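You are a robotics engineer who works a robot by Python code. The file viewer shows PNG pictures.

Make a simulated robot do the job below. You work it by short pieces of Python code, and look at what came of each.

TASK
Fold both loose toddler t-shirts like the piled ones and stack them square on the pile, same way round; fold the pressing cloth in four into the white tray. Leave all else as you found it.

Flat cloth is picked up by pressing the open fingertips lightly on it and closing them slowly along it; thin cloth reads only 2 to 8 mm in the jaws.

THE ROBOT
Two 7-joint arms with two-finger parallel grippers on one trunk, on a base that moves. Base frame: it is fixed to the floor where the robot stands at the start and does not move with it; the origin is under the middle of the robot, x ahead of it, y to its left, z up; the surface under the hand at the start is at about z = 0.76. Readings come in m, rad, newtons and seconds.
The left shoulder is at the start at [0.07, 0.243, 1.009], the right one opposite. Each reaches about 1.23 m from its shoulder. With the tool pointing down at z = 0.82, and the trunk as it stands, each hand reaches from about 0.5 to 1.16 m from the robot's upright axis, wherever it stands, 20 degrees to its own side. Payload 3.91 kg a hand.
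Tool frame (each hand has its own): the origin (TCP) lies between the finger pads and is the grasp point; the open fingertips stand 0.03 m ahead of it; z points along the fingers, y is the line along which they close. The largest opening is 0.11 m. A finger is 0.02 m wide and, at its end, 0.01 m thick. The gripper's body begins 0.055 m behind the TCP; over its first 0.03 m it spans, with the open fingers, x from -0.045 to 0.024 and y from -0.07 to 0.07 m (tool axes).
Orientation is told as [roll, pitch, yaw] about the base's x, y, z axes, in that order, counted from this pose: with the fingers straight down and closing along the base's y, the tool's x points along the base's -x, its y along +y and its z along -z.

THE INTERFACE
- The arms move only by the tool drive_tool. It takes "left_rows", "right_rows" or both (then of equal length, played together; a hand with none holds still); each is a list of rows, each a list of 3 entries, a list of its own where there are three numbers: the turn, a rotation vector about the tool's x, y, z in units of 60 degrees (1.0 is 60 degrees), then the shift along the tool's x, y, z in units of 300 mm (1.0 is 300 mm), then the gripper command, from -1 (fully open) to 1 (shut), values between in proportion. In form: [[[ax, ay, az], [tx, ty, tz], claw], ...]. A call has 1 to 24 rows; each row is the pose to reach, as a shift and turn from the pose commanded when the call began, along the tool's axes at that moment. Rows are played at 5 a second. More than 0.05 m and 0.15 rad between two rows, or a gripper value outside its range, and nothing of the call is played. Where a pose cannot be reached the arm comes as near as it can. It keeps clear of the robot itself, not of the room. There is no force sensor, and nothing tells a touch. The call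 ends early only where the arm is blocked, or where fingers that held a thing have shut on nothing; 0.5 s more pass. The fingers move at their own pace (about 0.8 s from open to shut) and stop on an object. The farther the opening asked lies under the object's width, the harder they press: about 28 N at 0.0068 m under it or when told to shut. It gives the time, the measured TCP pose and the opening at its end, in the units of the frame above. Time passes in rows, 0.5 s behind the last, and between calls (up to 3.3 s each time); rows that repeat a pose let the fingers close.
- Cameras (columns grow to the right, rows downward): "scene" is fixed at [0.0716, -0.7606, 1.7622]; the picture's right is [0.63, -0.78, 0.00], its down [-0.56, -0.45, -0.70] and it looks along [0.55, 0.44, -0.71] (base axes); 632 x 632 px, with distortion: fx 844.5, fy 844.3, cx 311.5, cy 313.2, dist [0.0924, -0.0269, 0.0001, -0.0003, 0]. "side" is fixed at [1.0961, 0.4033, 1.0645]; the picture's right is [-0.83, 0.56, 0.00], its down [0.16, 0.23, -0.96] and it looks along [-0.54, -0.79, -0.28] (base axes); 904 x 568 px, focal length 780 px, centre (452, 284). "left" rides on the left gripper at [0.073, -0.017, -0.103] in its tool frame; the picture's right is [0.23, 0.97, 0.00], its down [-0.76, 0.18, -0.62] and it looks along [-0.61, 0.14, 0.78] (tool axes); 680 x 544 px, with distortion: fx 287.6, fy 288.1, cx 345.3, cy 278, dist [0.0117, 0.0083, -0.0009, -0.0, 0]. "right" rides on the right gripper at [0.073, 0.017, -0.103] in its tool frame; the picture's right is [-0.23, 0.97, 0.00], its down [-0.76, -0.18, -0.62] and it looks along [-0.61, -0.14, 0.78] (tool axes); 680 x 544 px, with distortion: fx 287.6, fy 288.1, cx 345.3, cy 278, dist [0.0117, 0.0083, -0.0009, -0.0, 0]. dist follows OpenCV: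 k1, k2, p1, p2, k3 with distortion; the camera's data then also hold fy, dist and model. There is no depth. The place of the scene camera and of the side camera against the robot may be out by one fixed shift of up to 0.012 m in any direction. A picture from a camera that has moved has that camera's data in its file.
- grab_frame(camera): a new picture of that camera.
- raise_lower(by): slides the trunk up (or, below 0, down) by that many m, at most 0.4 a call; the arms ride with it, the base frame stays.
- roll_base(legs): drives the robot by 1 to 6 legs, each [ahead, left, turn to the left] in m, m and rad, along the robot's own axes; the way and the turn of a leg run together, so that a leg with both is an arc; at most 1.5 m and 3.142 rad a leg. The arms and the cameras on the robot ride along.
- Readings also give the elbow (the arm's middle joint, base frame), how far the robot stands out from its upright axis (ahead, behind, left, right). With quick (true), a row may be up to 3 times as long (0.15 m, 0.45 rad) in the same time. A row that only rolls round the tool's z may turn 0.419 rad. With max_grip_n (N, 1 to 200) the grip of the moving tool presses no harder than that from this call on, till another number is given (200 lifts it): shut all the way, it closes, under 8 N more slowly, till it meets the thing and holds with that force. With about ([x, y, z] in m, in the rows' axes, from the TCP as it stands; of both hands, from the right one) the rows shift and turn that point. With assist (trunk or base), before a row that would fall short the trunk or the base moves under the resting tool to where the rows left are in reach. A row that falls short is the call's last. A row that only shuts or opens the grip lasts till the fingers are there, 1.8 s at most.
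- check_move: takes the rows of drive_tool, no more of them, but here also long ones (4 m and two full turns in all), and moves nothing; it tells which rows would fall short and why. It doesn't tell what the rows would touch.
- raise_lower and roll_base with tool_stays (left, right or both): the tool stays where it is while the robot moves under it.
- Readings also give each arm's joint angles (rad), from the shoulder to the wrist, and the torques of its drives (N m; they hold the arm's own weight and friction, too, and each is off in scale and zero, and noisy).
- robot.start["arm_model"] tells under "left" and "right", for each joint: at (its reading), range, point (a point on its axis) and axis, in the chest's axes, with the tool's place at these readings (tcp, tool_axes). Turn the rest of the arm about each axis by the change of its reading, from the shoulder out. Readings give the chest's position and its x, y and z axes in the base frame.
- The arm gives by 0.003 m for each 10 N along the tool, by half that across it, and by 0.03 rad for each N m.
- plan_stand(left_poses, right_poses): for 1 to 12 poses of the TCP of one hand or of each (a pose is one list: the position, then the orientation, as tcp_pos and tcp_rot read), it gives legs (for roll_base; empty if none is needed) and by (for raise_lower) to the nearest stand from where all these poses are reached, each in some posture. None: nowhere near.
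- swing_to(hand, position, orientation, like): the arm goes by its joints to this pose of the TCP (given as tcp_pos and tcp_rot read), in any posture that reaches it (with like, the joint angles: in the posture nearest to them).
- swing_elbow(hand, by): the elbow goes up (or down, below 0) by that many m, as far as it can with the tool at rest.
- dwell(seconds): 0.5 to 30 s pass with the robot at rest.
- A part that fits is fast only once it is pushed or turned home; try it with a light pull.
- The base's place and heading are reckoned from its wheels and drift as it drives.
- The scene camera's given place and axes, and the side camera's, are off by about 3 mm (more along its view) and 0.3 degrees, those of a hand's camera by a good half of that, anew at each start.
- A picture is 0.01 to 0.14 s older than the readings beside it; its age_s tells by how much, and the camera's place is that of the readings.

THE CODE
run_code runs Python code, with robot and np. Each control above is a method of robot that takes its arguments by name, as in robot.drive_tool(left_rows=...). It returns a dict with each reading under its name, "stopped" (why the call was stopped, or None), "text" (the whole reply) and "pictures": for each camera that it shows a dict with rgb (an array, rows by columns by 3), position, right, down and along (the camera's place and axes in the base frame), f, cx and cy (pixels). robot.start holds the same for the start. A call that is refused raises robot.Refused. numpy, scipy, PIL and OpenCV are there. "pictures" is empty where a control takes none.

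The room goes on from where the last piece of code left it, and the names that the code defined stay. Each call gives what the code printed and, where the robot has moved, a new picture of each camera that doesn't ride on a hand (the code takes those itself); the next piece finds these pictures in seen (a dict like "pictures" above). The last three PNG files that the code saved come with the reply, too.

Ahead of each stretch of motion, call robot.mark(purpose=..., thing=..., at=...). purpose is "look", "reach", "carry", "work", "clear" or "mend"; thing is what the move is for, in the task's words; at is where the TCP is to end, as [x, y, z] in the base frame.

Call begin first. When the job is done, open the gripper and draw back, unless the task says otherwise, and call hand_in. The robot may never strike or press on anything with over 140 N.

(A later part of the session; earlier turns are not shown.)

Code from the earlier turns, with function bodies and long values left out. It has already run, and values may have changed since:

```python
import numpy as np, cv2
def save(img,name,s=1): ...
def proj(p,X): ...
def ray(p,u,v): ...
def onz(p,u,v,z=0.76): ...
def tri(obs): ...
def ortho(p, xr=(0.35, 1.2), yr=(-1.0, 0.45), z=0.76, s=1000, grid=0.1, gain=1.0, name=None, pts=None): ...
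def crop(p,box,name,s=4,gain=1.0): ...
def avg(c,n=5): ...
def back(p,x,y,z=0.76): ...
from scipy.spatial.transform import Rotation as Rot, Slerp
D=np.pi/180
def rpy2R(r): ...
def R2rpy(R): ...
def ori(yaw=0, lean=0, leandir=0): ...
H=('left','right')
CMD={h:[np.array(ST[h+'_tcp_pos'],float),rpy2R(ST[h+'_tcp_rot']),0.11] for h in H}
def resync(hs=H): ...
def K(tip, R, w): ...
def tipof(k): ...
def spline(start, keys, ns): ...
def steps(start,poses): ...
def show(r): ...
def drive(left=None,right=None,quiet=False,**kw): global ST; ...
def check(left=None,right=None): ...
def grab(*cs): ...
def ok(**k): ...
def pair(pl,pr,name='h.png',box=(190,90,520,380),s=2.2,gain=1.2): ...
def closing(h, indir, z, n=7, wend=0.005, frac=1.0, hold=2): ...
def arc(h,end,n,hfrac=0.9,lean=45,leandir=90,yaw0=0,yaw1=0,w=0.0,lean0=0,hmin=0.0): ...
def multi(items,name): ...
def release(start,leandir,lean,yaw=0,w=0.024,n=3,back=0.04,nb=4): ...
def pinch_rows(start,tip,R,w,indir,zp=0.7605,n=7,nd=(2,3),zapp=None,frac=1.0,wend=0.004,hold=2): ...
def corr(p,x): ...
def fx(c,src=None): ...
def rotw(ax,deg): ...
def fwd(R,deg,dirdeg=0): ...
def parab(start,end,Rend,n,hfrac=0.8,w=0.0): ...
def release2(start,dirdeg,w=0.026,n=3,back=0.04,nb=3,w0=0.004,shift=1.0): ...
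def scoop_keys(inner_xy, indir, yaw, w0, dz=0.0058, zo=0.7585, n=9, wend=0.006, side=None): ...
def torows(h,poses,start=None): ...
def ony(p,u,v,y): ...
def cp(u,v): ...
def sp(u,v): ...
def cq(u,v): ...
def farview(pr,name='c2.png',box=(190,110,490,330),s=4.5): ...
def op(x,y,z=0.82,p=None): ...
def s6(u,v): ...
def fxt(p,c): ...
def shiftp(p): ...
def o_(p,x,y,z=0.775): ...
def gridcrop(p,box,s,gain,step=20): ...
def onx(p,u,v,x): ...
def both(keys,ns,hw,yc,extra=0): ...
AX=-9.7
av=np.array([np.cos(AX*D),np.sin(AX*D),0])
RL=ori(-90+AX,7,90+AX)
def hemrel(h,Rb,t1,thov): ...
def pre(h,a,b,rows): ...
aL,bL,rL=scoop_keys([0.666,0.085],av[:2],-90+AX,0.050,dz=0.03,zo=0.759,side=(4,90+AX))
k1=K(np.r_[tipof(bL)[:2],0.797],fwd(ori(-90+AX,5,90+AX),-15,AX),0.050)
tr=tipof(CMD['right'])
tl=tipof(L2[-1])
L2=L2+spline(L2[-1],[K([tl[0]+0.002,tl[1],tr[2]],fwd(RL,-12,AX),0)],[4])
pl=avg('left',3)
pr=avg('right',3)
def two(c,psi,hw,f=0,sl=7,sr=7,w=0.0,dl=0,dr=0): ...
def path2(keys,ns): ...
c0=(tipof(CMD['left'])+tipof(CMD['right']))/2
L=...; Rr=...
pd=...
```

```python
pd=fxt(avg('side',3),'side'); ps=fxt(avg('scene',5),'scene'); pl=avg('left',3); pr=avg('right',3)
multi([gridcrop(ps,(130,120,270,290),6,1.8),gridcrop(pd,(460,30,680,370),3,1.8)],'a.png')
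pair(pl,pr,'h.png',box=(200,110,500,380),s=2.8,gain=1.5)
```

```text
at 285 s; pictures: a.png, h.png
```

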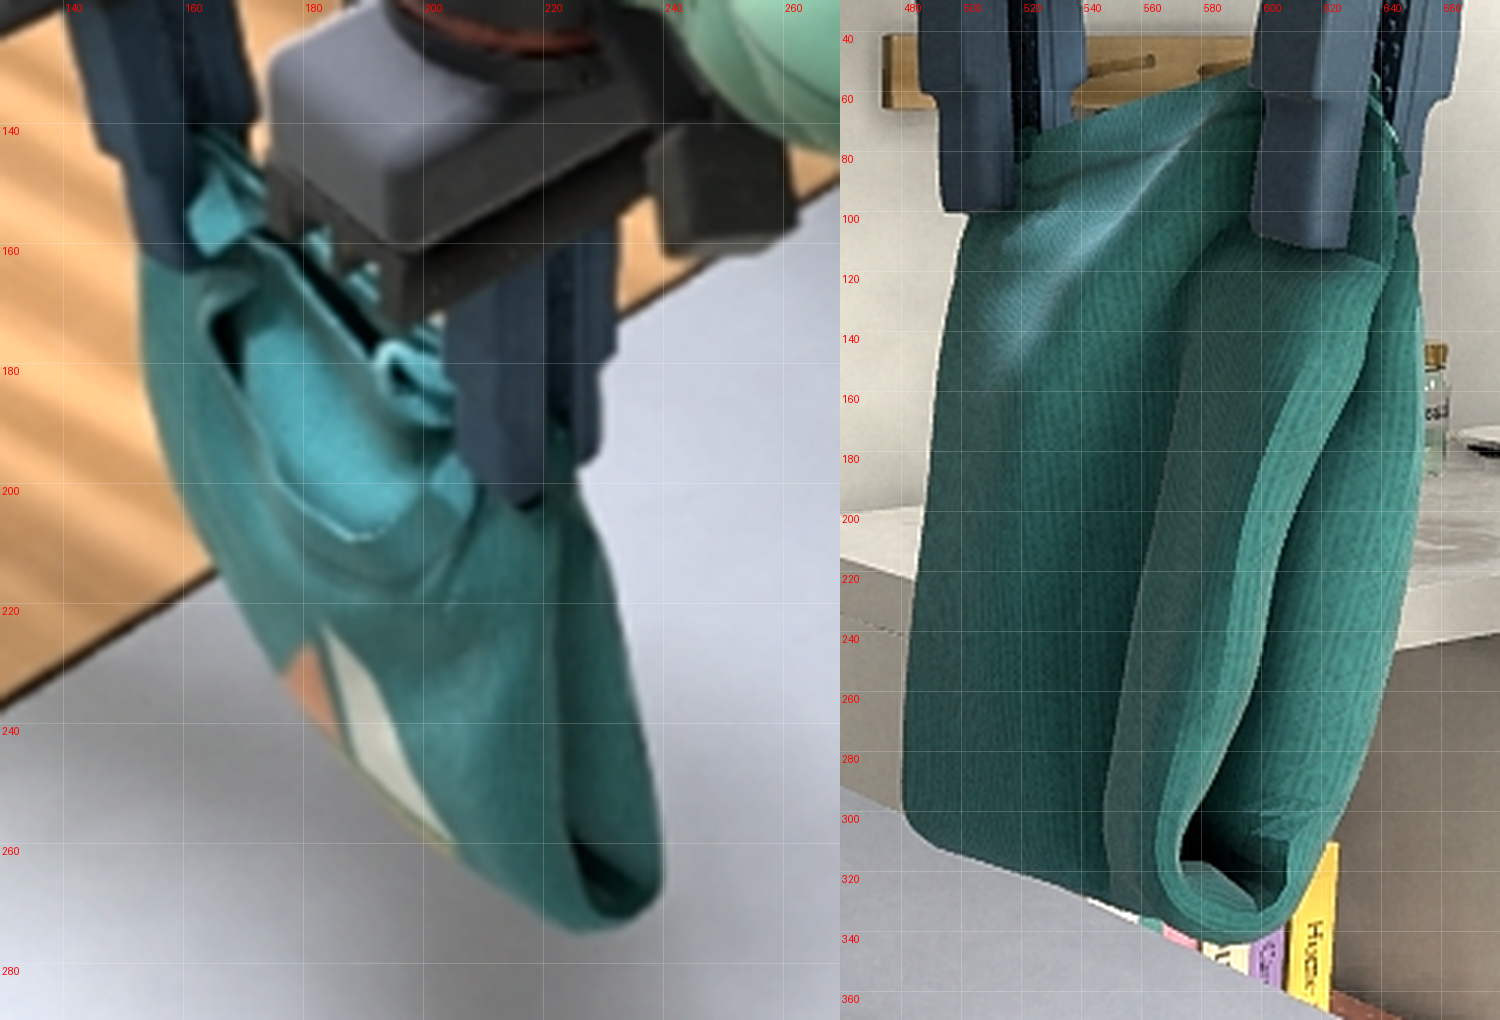

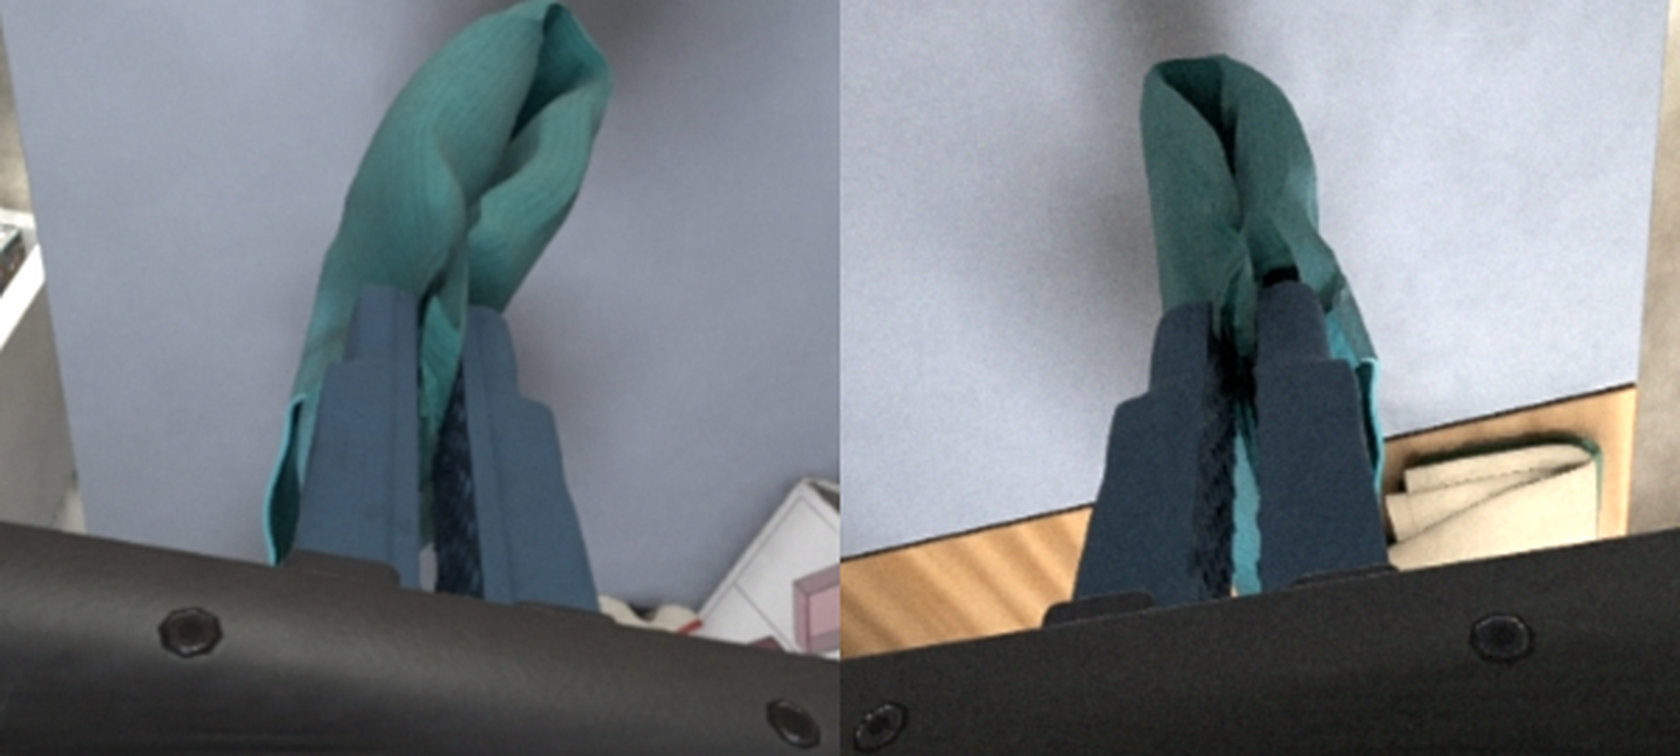

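```python
print('left bottom',tri([(pl,399,114),(pd,586,334)]))
print('right bottom',tri([(pr,322,131),(ps,231,272)]))
print('right bottom2',tri([(pd,484,306),(ps,237,270)]))
robot.mark(purpose='carry',thing='folded teal t-shirt to the pile',at=[0.70,-0.7075,0.87])
r=robot.roll_base(legs=[[0,0,-0.25]]); ST=r; print(r['text']); resync()
for h in H: print(tipof(CMD[h]).round(4))
```

```text
left bottom (array([0.76264234, 0.07376763, 0.89881207]), [0.0010605258713152264, 0.0010605258713152258])
right bottom (array([ 0.72734531, -0.06224485,  0.8718496 ]), [0.005655240073268903, 0.005655240073268669])
right bottom2 (array([ 0.73394064, -0.06443462,  0.87404578]), [0.0023907051323170795, 0.0023907051323171415])
time_s: 286.5
left_tcp_pos: [0.721, -0.1092, 1.0631]
left_tcp_rot: [0.0, -0.126, -1.923]
left_opening: 0.0059
left_joint angles: [1.766, 1.084, -1.686, 2.213, 1.7, -1.44, -0.257]
left_joint torques: [34.06, -6.21, 14.12, 0.68, -0.18, 0.29, 0.06]
left_elbow: [0.729, 0.417, 1.259]
right_tcp_pos: [0.676, -0.2287, 1.0633]
right_tcp_rot: [0.002, -0.12, 1.218]
right_opening: 0.0068
right_joint angles: [1.733, 0.363, -1.649, 1.916, 1.726, -1.379, -0.222]
right_joint torques: [50.9, 0.03, 17.54, -1.75, 0.21, 0.06, -0.08]
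right_elbow: [0.356, -0.646, 1.289]
trunk travel left (down, up): [-0.653, 0.287]
robot x, y, heading: [0.0659, -0.0048, -0.544]
stands out: [0.7, 0.27, 0.79, 0.47]
chest position: [0.0762, -0.0059, 1.2068]
chest axes: [[0.8555, -0.5177, -0.0093], [0.5177, 0.8556, -0.0028], [0.0094, -0.0024, 1.0]]
[ 0.7197 -0.1127  1.0333]
[ 0.6772 -0.2253  1.0335]
at 287 s; pictures: scene, side
```

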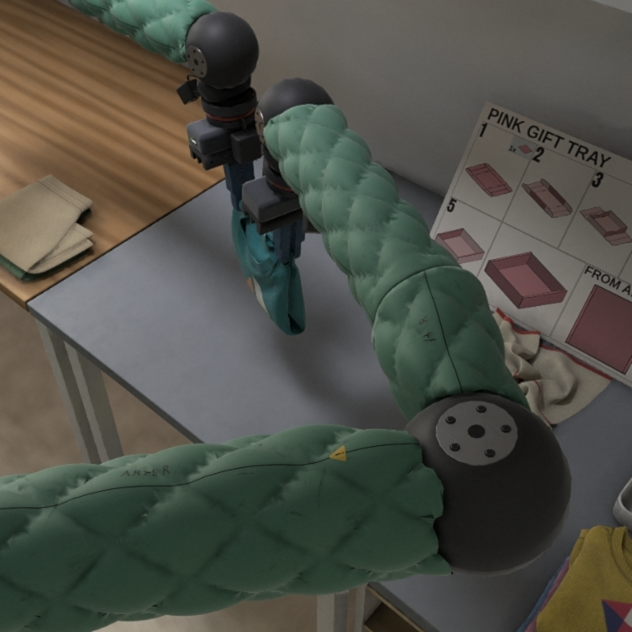

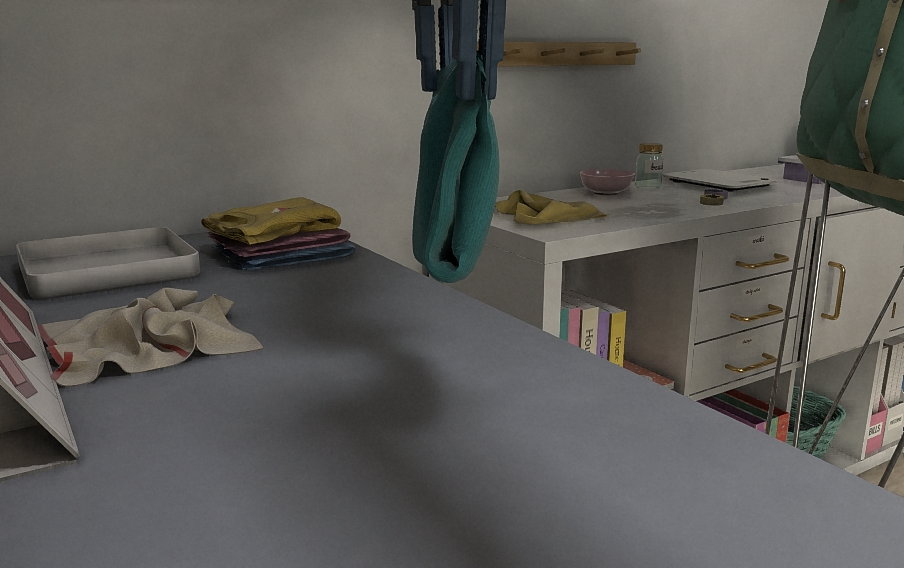

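```python
print(ony(pd,475,52,-0.97),ony(pd,638,52,-0.97))
def ease(n):
    s=np.arange(1,n+1)/n; return 0.35*s+0.65*(3*s*s-2*s**3)
def interp(a,b,us):
    sl=Slerp([0,1],Rot.from_matrix(np.array([a[1],b[1]])))
    return [K(tipof(a)+(tipof(b)-tipof(a))*u,sl(min(u,1)).as_matrix(),a[2]+(b[2]-a[2])*u) for u in us]
c0=(tipof(CMD['left'])+tipof(CMD['right']))/2; dv=tipof(CMD['left'])-tipof(CMD['right']); psi0=np.degrees(np.arctan2(-dv[0],dv[1])); print(c0,psi0,np.linalg.norm(dv))
c1=np.array([0.555,-0.763,1.02]); ks=[two(c0+(c1-c0)*u,psi0+(-1.6-psi0)*u,0.060+(0.059-0.060)*u,0,7+3*u,7-3*u) for u in ease(20)]
L=[k[0] for k in ks]; Rr=[k[1] for k in ks]
print(steps(CMD['left'],L),steps(CMD['right'],Rr))
fin=two([0.70,-0.765,0.84],-1.6,0.059,20,10,4)
if ok(left=L+[fin[0]],right=Rr+[fin[1]]):
    drive(left=L,right=Rr)
    pl=avg('left',3); pr=avg('right',3); pd=fxt(avg('side',3),'side'); ps=fxt(avg('scene',3),'scene')
    pair(pl,pr,'h.png',box=(100,0,600,400),s=1.7,gain=1.6)
    crop(pd,(170,20,470,300),'sd.png',3.5,1.5)
```

```text
[ 0.0943204  -0.97        1.07190336] [-0.39070158 -0.97        1.07456499]
[ 0.69844203 -0.16902384  1.03342681] -20.69021200707368 0.12033149186577691
(np.float64(0.04045615434638278), 0.02228972363967513) (np.float64(0.04020320808198163), 0.022289723639675067)
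every row is in reach
t 292.1 stopped: None
left tip [ 0.5558 -0.7048  1.0196] err mm [-0.8 -1.  -0.3] rot err [ 0.006 -0.    -0.003] open 0.0059 elbow [0.669, -0.17, 1.266]
    q [1.688, -0.066, -1.649, 1.286, 1.651, -1.353, 0.293] tau [53.74, 1.15, 15.83, 0.27, -0.42, 0.22, 0.2]
right tip [ 0.5521 -0.8237  1.0182] err mm [-1.3 -1.7 -1.8] rot err [ 0.    -0.002 -0.   ] open 0.0068 elbow [0.044, -0.785, 1.246]
    q [1.707, 1.009, -1.686, 1.548, 1.703, -1.564, -1.55] tau [46.64, -3.91, 17.37, -0.6, 0.14, 0.1, -0.04]
at 292 s; pictures: scene, side, h.png, sd.png
```

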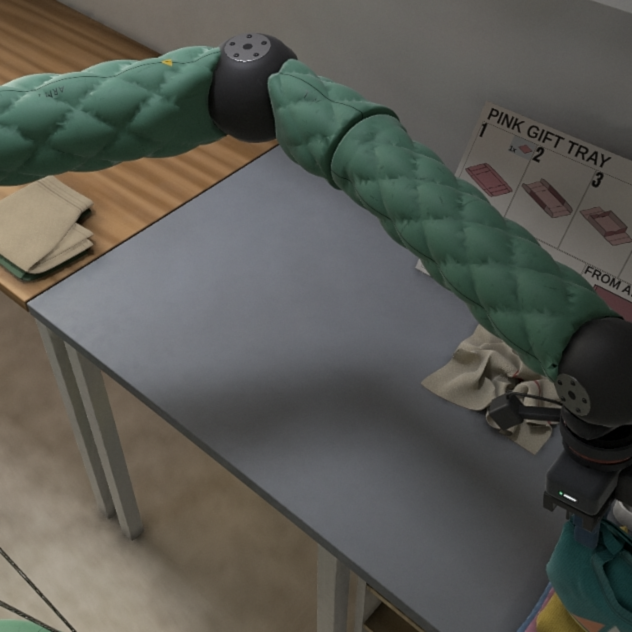

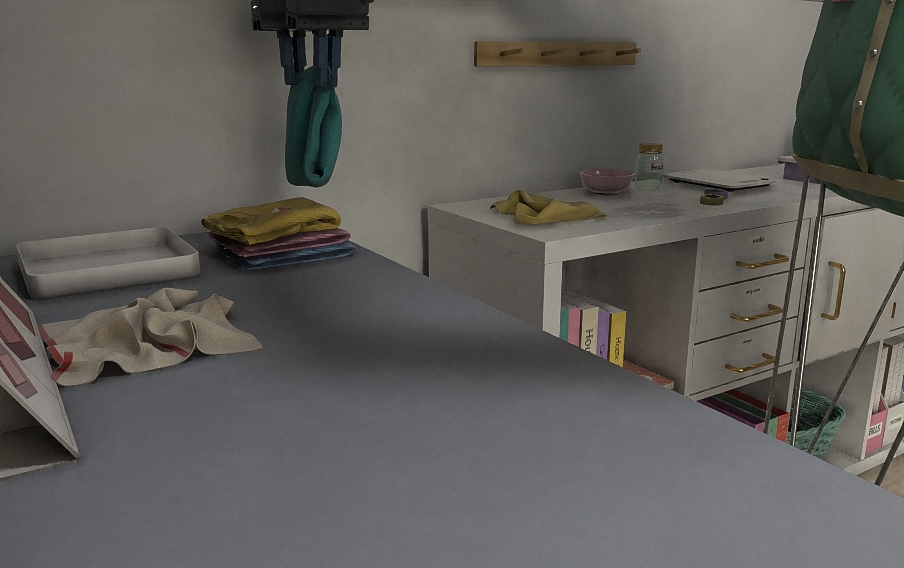

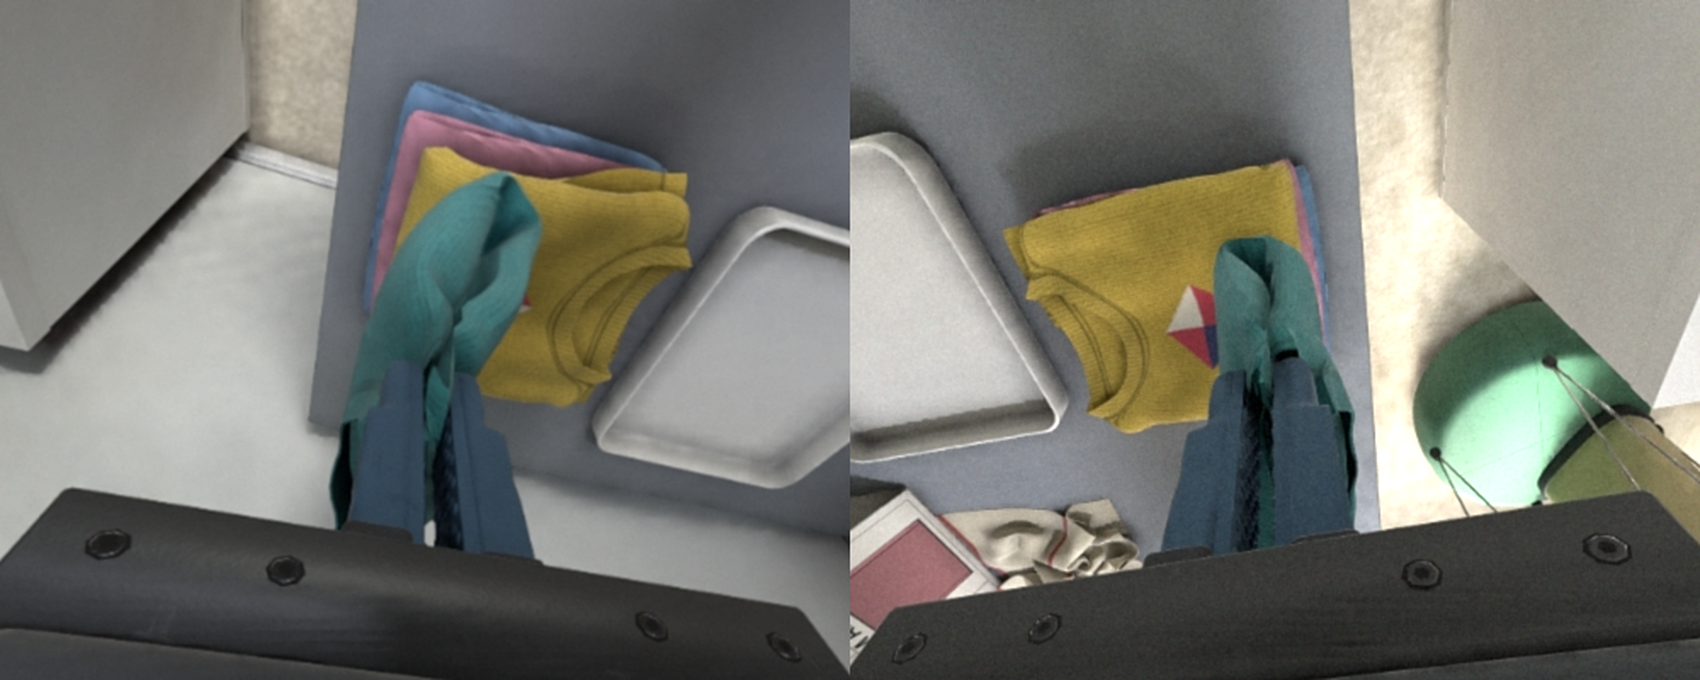

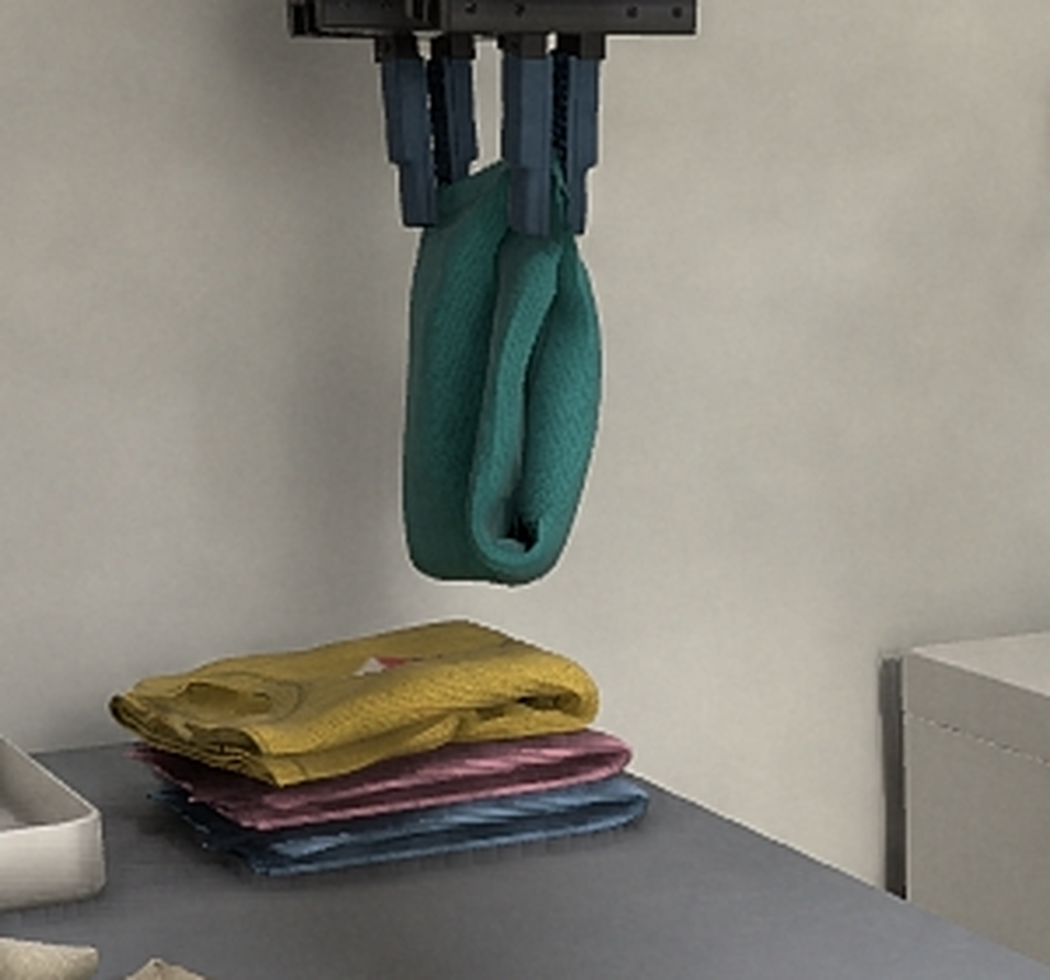

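```python
PP=(pl,pr,pd,ps)
multi([gridcrop(pl,(300,35,520,255),4,1.7),gridcrop(pr,(175,70,395,290),4,1.7)],'a.png')
multi([ortho(p,(0.48,0.80),(-0.90,-0.63),0.82,2400,0.02,g) for p,g in((pl,1.6),(pr,1.6))],'b.png')
```

```text
at 292 s; pictures: a.png, b.png
```

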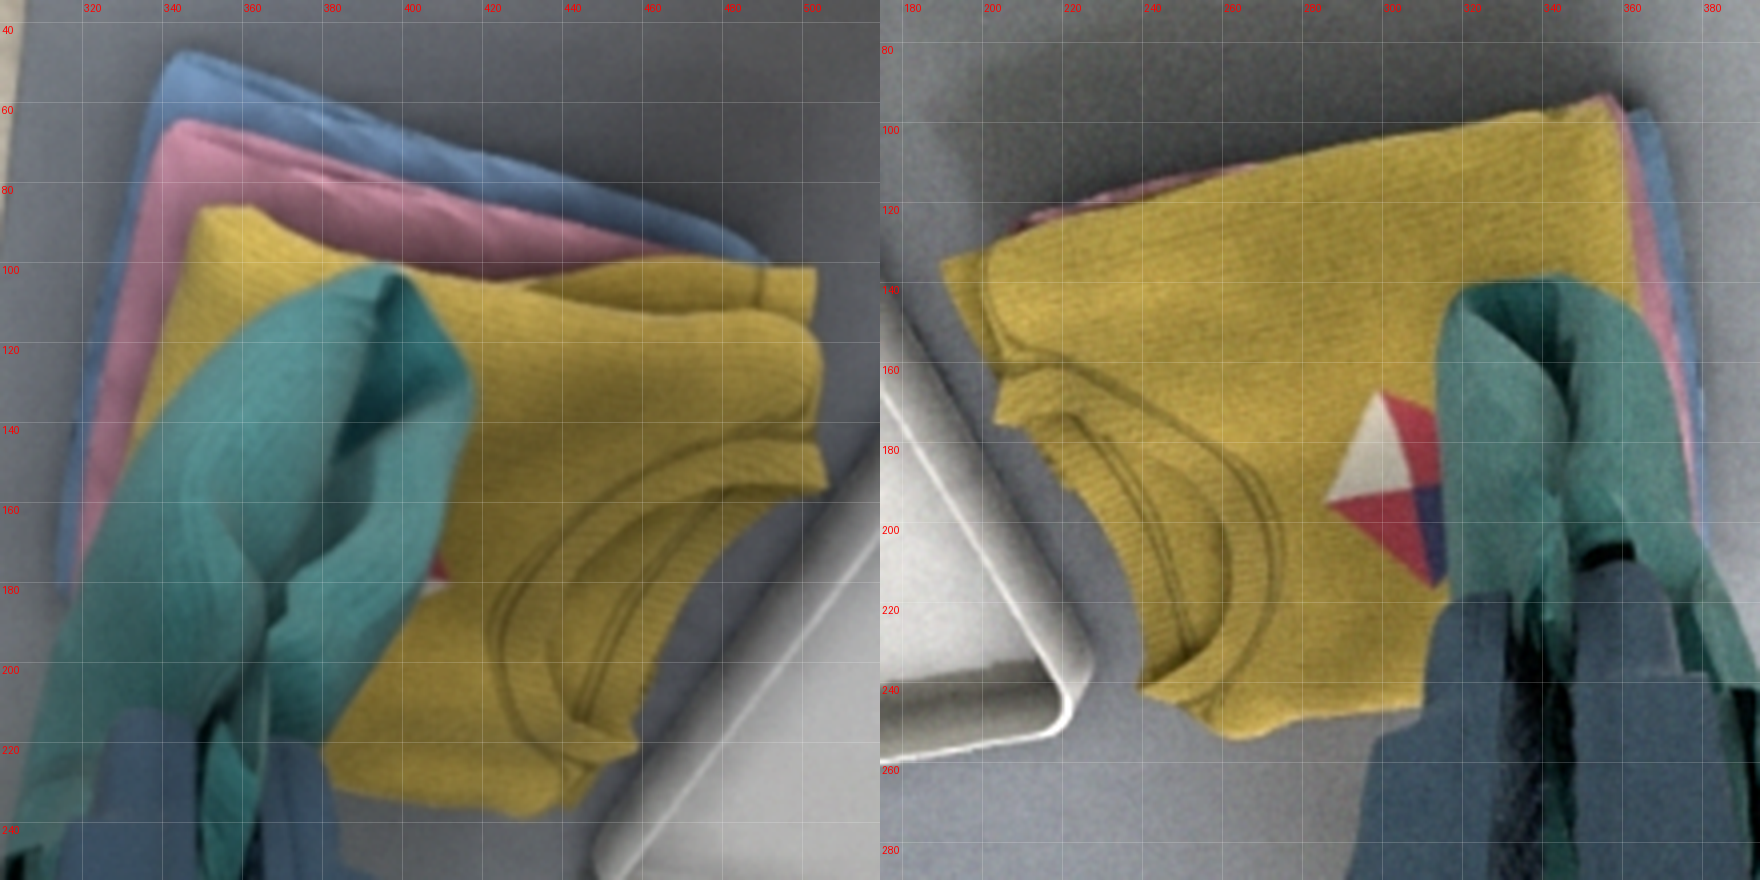

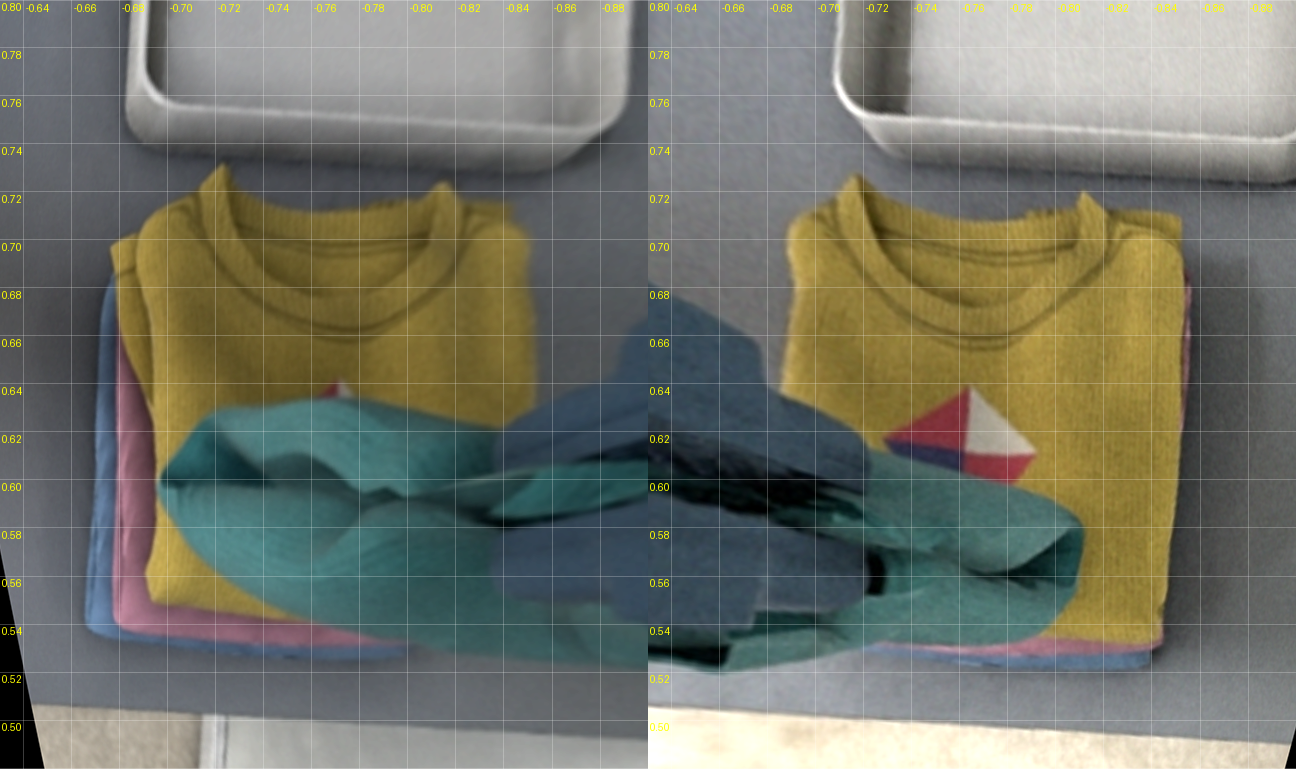

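```python
print('collar L',tri([(pl,506,157),(pr,239,241)]))
print('collar R',tri([(pl,459,221),(pr,203,175)]))
print('kite top',tri([(pl,412,180),(pr,286,195)]))
print('yellow fold L',onz(pl,349,87,0.822),' R',onz(pr,359,96,0.822))
print('pink L',onz(pl,342,65,0.795),' R',onz(pr,357,93,0.795))
print('blue L',onz(pl,344,48,0.77),' R',onz(pr,366,97,0.77))
for z in (0.865,0.875,0.885): print('teal bottom L',onz(pl,396,101,z),onz(pl,417,130,z),' R',onz(pr,320,141,z),onz(pr,344,139,z))
multi([gridcrop(pd,(190,50,370,280),5,1.8)],'a.png')
for X in ([0.55,-0.692,0.822],[0.727,-0.72,0.82],[0.555,-0.705,1.02],[0.595,-0.69,0.87],[0.565,-0.82,0.865]): print(X,proj(pd,X).round(1))
```

```text
collar L (array([ 0.72583109, -0.72094156,  0.8256303 ]), [0.0023614465241679704, 0.0023614465241679075])
collar R (array([ 0.72113662, -0.81160202,  0.82160557]), [0.0013997675206153535, 0.001399767520615345])
kite top (array([ 0.63812277, -0.76701801,  0.82669779]), [0.0014859219344567996, 0.0014859219344567803])
yellow fold L [ 0.54905673 -0.6930696   0.822     ]  R [ 0.53072861 -0.84147272  0.822     ]
pink L [ 0.53925604 -0.6837165   0.795     ]  R [ 0.53196787 -0.83937082  0.795     ]
blue L [ 0.5384923  -0.67508126  0.77      ]  R [ 0.52300973 -0.82850168  0.77      ]
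teal bottom L [ 0.58873478 -0.68360497  0.865     ] [ 0.61447133 -0.7015637   0.865     ]  R [ 0.57342495 -0.82475612  0.865     ] [ 0.55170157 -0.82073028  0.865     ]
teal bottom L [ 0.5870237  -0.68093253  0.875     ] [ 0.611822   -0.69823656  0.875     ]  R [ 0.5719797  -0.82757509  0.875     ] [ 0.55103104 -0.82369283  0.875     ]
teal bottom L [ 0.58531263 -0.67826009  0.885     ] [ 0.60917266 -0.69490941  0.885     ]  R [ 0.57053444 -0.83039406  0.885     ] [ 0.55036052 -0.82665537  0.885     ]
[0.55, -0.692, 0.822] [341.5 215.9]
[0.727, -0.72, 0.82] [224.7 227.1]
[0.555, -0.705, 1.02] [329.8  85.6]
[0.595, -0.69, 0.87] [314.2 188.2]
[0.565, -0.82, 0.865] [298.1 179.1]
at 292 s; pictures: a.png
```

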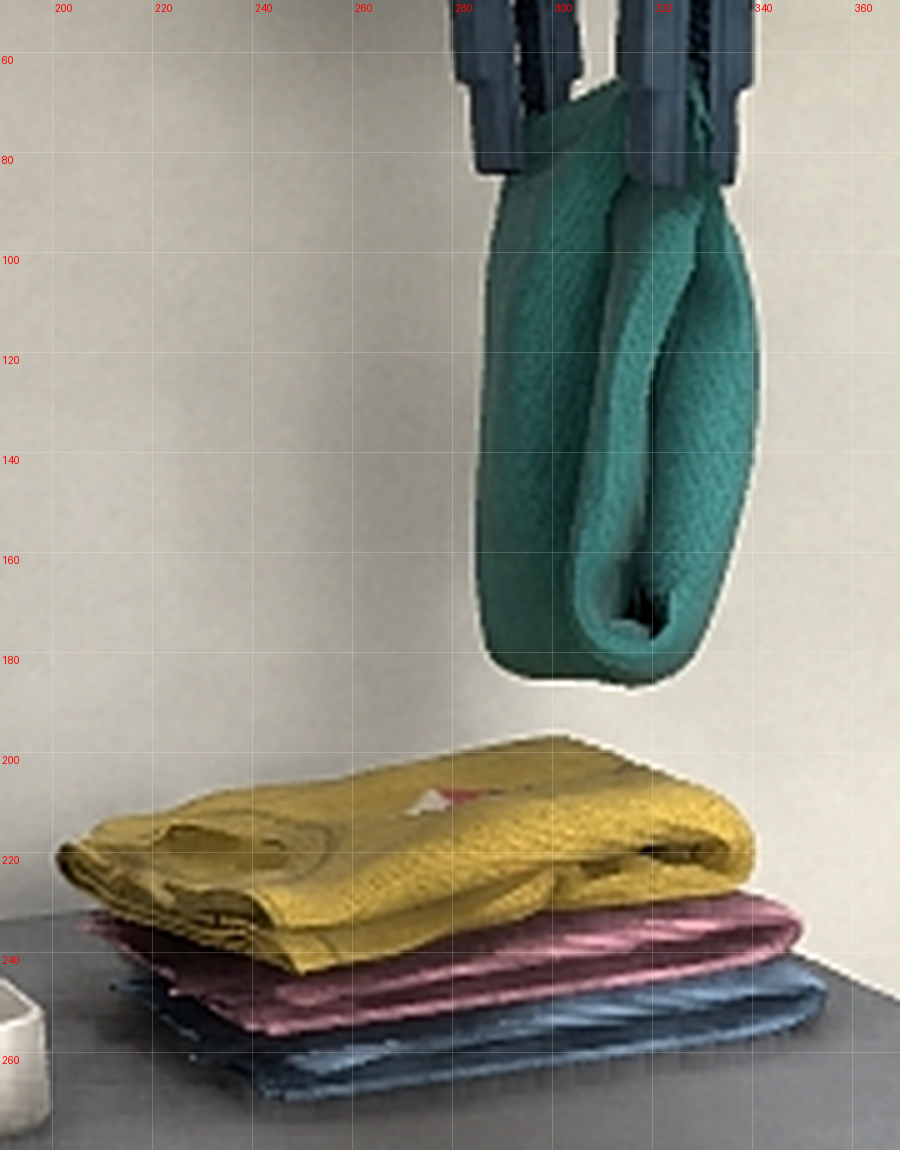

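```python
k1=two([0.523,-0.775,0.988],6,0.059,0,10,4); k2=two([0.558,-0.774,0.962],3,0.059,8,11,4); k3=two([0.62,-0.772,0.922],0,0.059,18,12,4)
k4=two([0.670,-0.771,0.874],-2,0.059,26,13,4); k5=two([0.690,-0.771,0.848],-2.5,0.059,30,14,4)
L,Rr=path2([k1,k2,k3,k4,k5],[4,3,4,4,3])
print(steps(CMD['left'],L),steps(CMD['right'],Rr))
if ok(left=L,right=Rr):
    robot.mark(purpose='carry',thing='folded teal t-shirt onto the pile',at=[float(v) for v in L[-1][0]])
    drive(left=L[:11],right=Rr[:11])
    pl=avg('left',3); pr=avg('right',3); pd=fxt(avg('side',3),'side'); ps=fxt(avg('scene',3),'scene')
    pair(pl,pr,'h.png',box=(100,0,600,400),s=1.7,gain=1.6)
    gridcrop(pd,(180,90,380,280),5,1.7).save('sd.png')
```

```text
(np.float64(0.021302924871407853), 0.04989886587432454) (np.float64(0.01984335634630489), 0.04970201872506765)
every row is in reach
t 295.8 stopped: None
left tip [ 0.6211 -0.7126  0.921 ] err mm [ 0.9  0.3 -0.9] rot err [ 0.004 -0.004  0.   ] open 0.0059 elbow [0.681, -0.156, 1.16]
    q [1.475, -0.033, -1.564, 1.075, 1.768, -1.297, 0.068] tau [57.79, -3.43, 13.62, 3.42, -0.17, 0.38, 0.34]
right tip [ 0.6209 -0.8315  0.9209] err mm [ 0.8 -0.5 -1.1] rot err [ 0.002 -0.004  0.003] open 0.0067 elbow [0.19, -0.754, 1.218]
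    q [1.604, 0.735, -1.768, 1.197, 1.693, -1.721, -1.653] tau [56.94, -0.63, 15.47, -0.86, 0.24, -0.25, 0.02]
at 296 s; pictures: scene, side, h.png, sd.png
```

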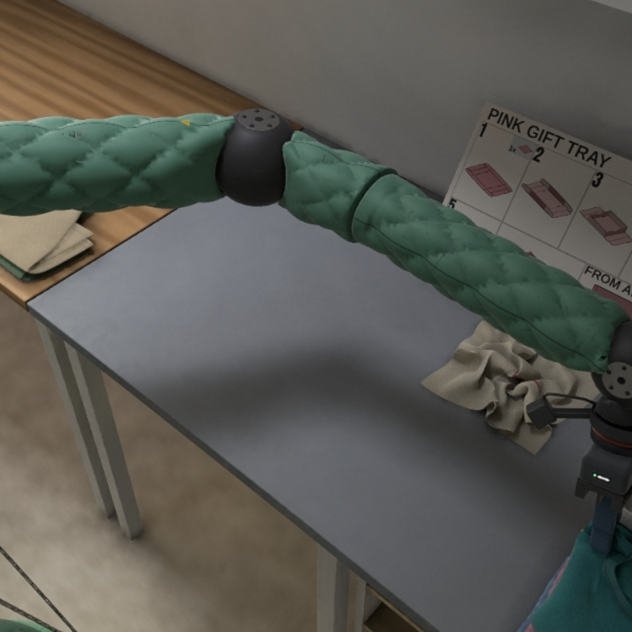

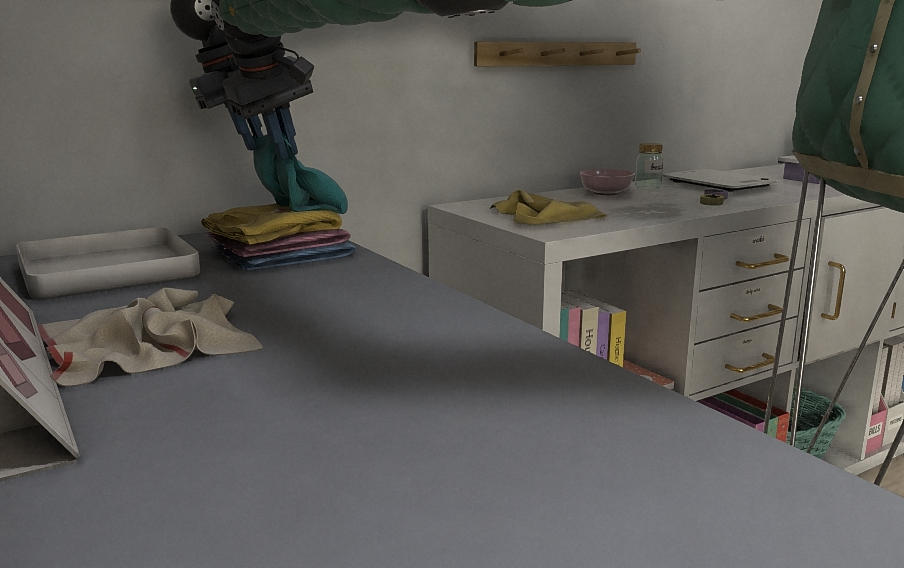

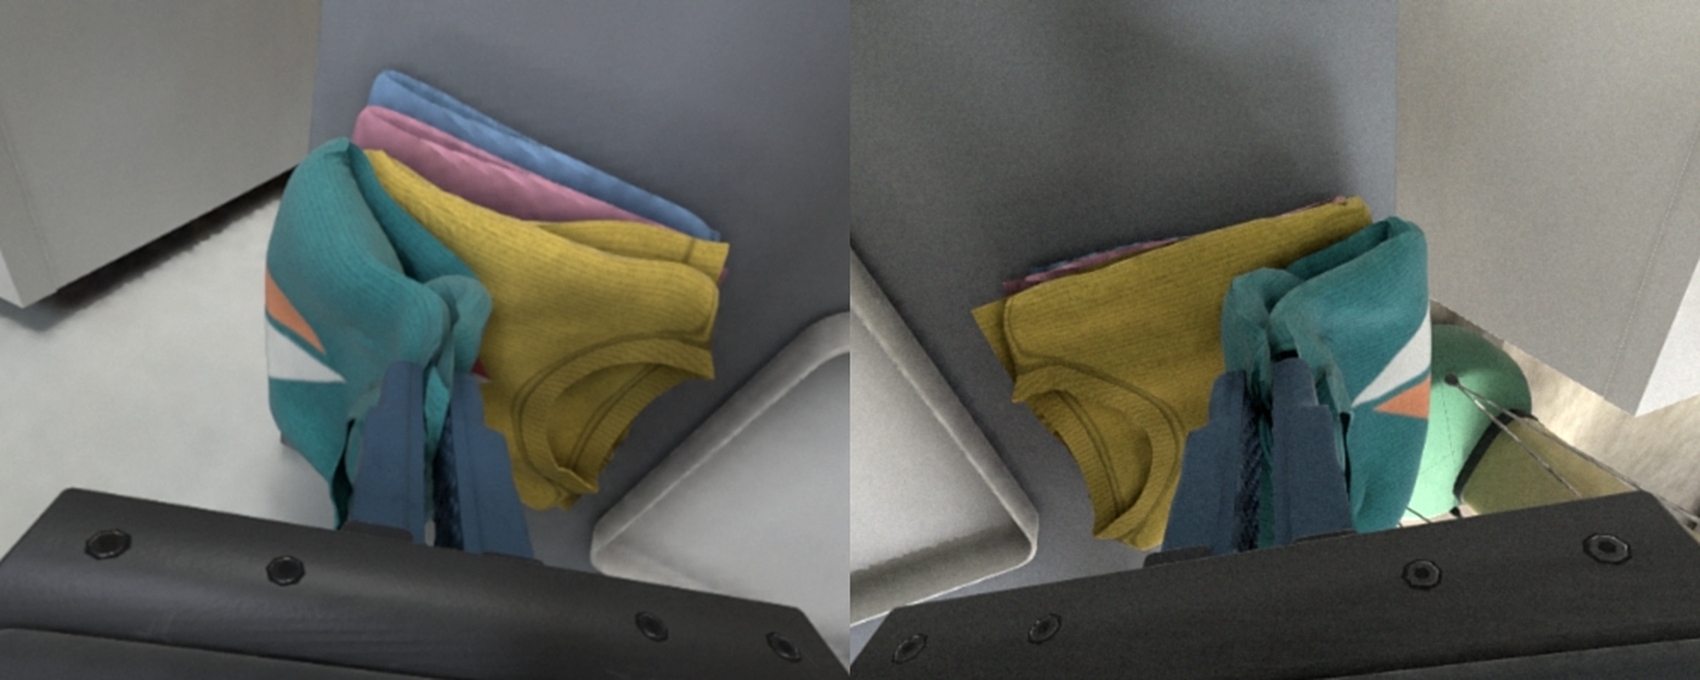

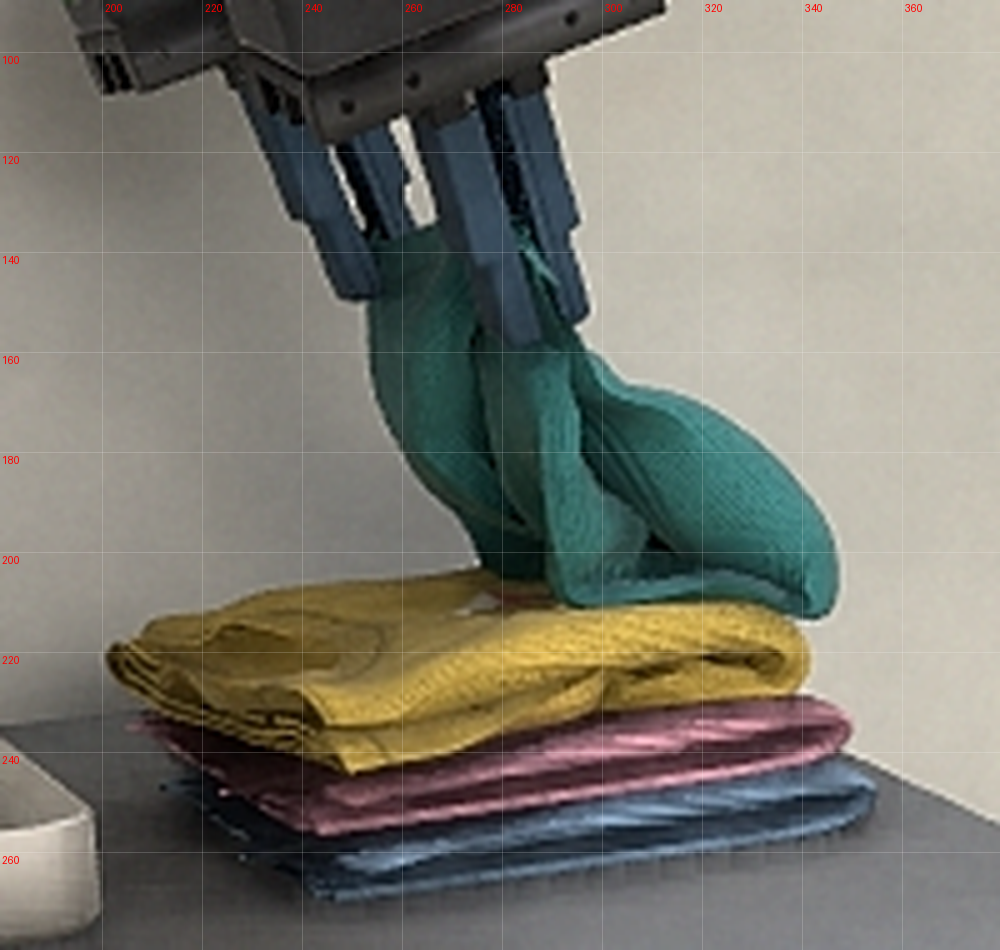

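```python
print(onz(pl,298,84,0.835),onz(pr,421,129,0.835))
k4=two([0.674,-0.771,0.880],-2,0.060,26,13,4); k5=two([0.696,-0.771,0.850],-2.5,0.060,30,14,4)
L,Rr=path2([k4,k5],[4,3])
if ok(left=L,right=Rr):
    drive(left=L,right=Rr)
    pl=avg('left',3); pr=avg('right',3); pd=fxt(avg('side',3),'side'); ps=fxt(avg('scene',3),'scene')
    pair(pl,pr,'h.png',box=(100,0,600,400),s=1.7,gain=1.6)
    gridcrop(pd,(170,130,380,280),5,1.7).save('sd.png')
    multi([ortho(p,(0.48,0.80),(-0.90,-0.63),0.84,2400,0.02,g) for p,g in((pl,1.6),(pr,1.6))],'b.png')
```

```text
[ 0.5476036  -0.68699541  0.835     ] [ 0.52846486 -0.83452021  0.835     ]
every row is in reach
t 297.7 stopped: None
left tip [ 0.6995 -0.7112  0.8486] err mm [ 0.7 -0.3 -1.3] rot err [ 0.005 -0.004  0.002] open 0.0059 elbow [0.654, -0.176, 1.099]
    q [1.36, -0.091, -1.478, 0.719, 1.906, -1.382, -0.274] tau [60.37, -3.67, 10.6, 5.26, -0.07, 0.11, 0.23]
right tip [ 0.6951 -0.8311  0.849 ] err mm [ 1.8 -0.2 -1. ] rot err [0.003 0.002 0.002] open 0.0067 elbow [0.337, -0.668, 1.162]
    q [1.501, 0.417, -1.827, 0.688, 1.693, -1.855, -1.798] tau [64.8, 2.12, 9.03, -2.86, 0.16, -0.64, -0.08]
at 299 s; pictures: scene, side, h.png, sd.png, b.png
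```

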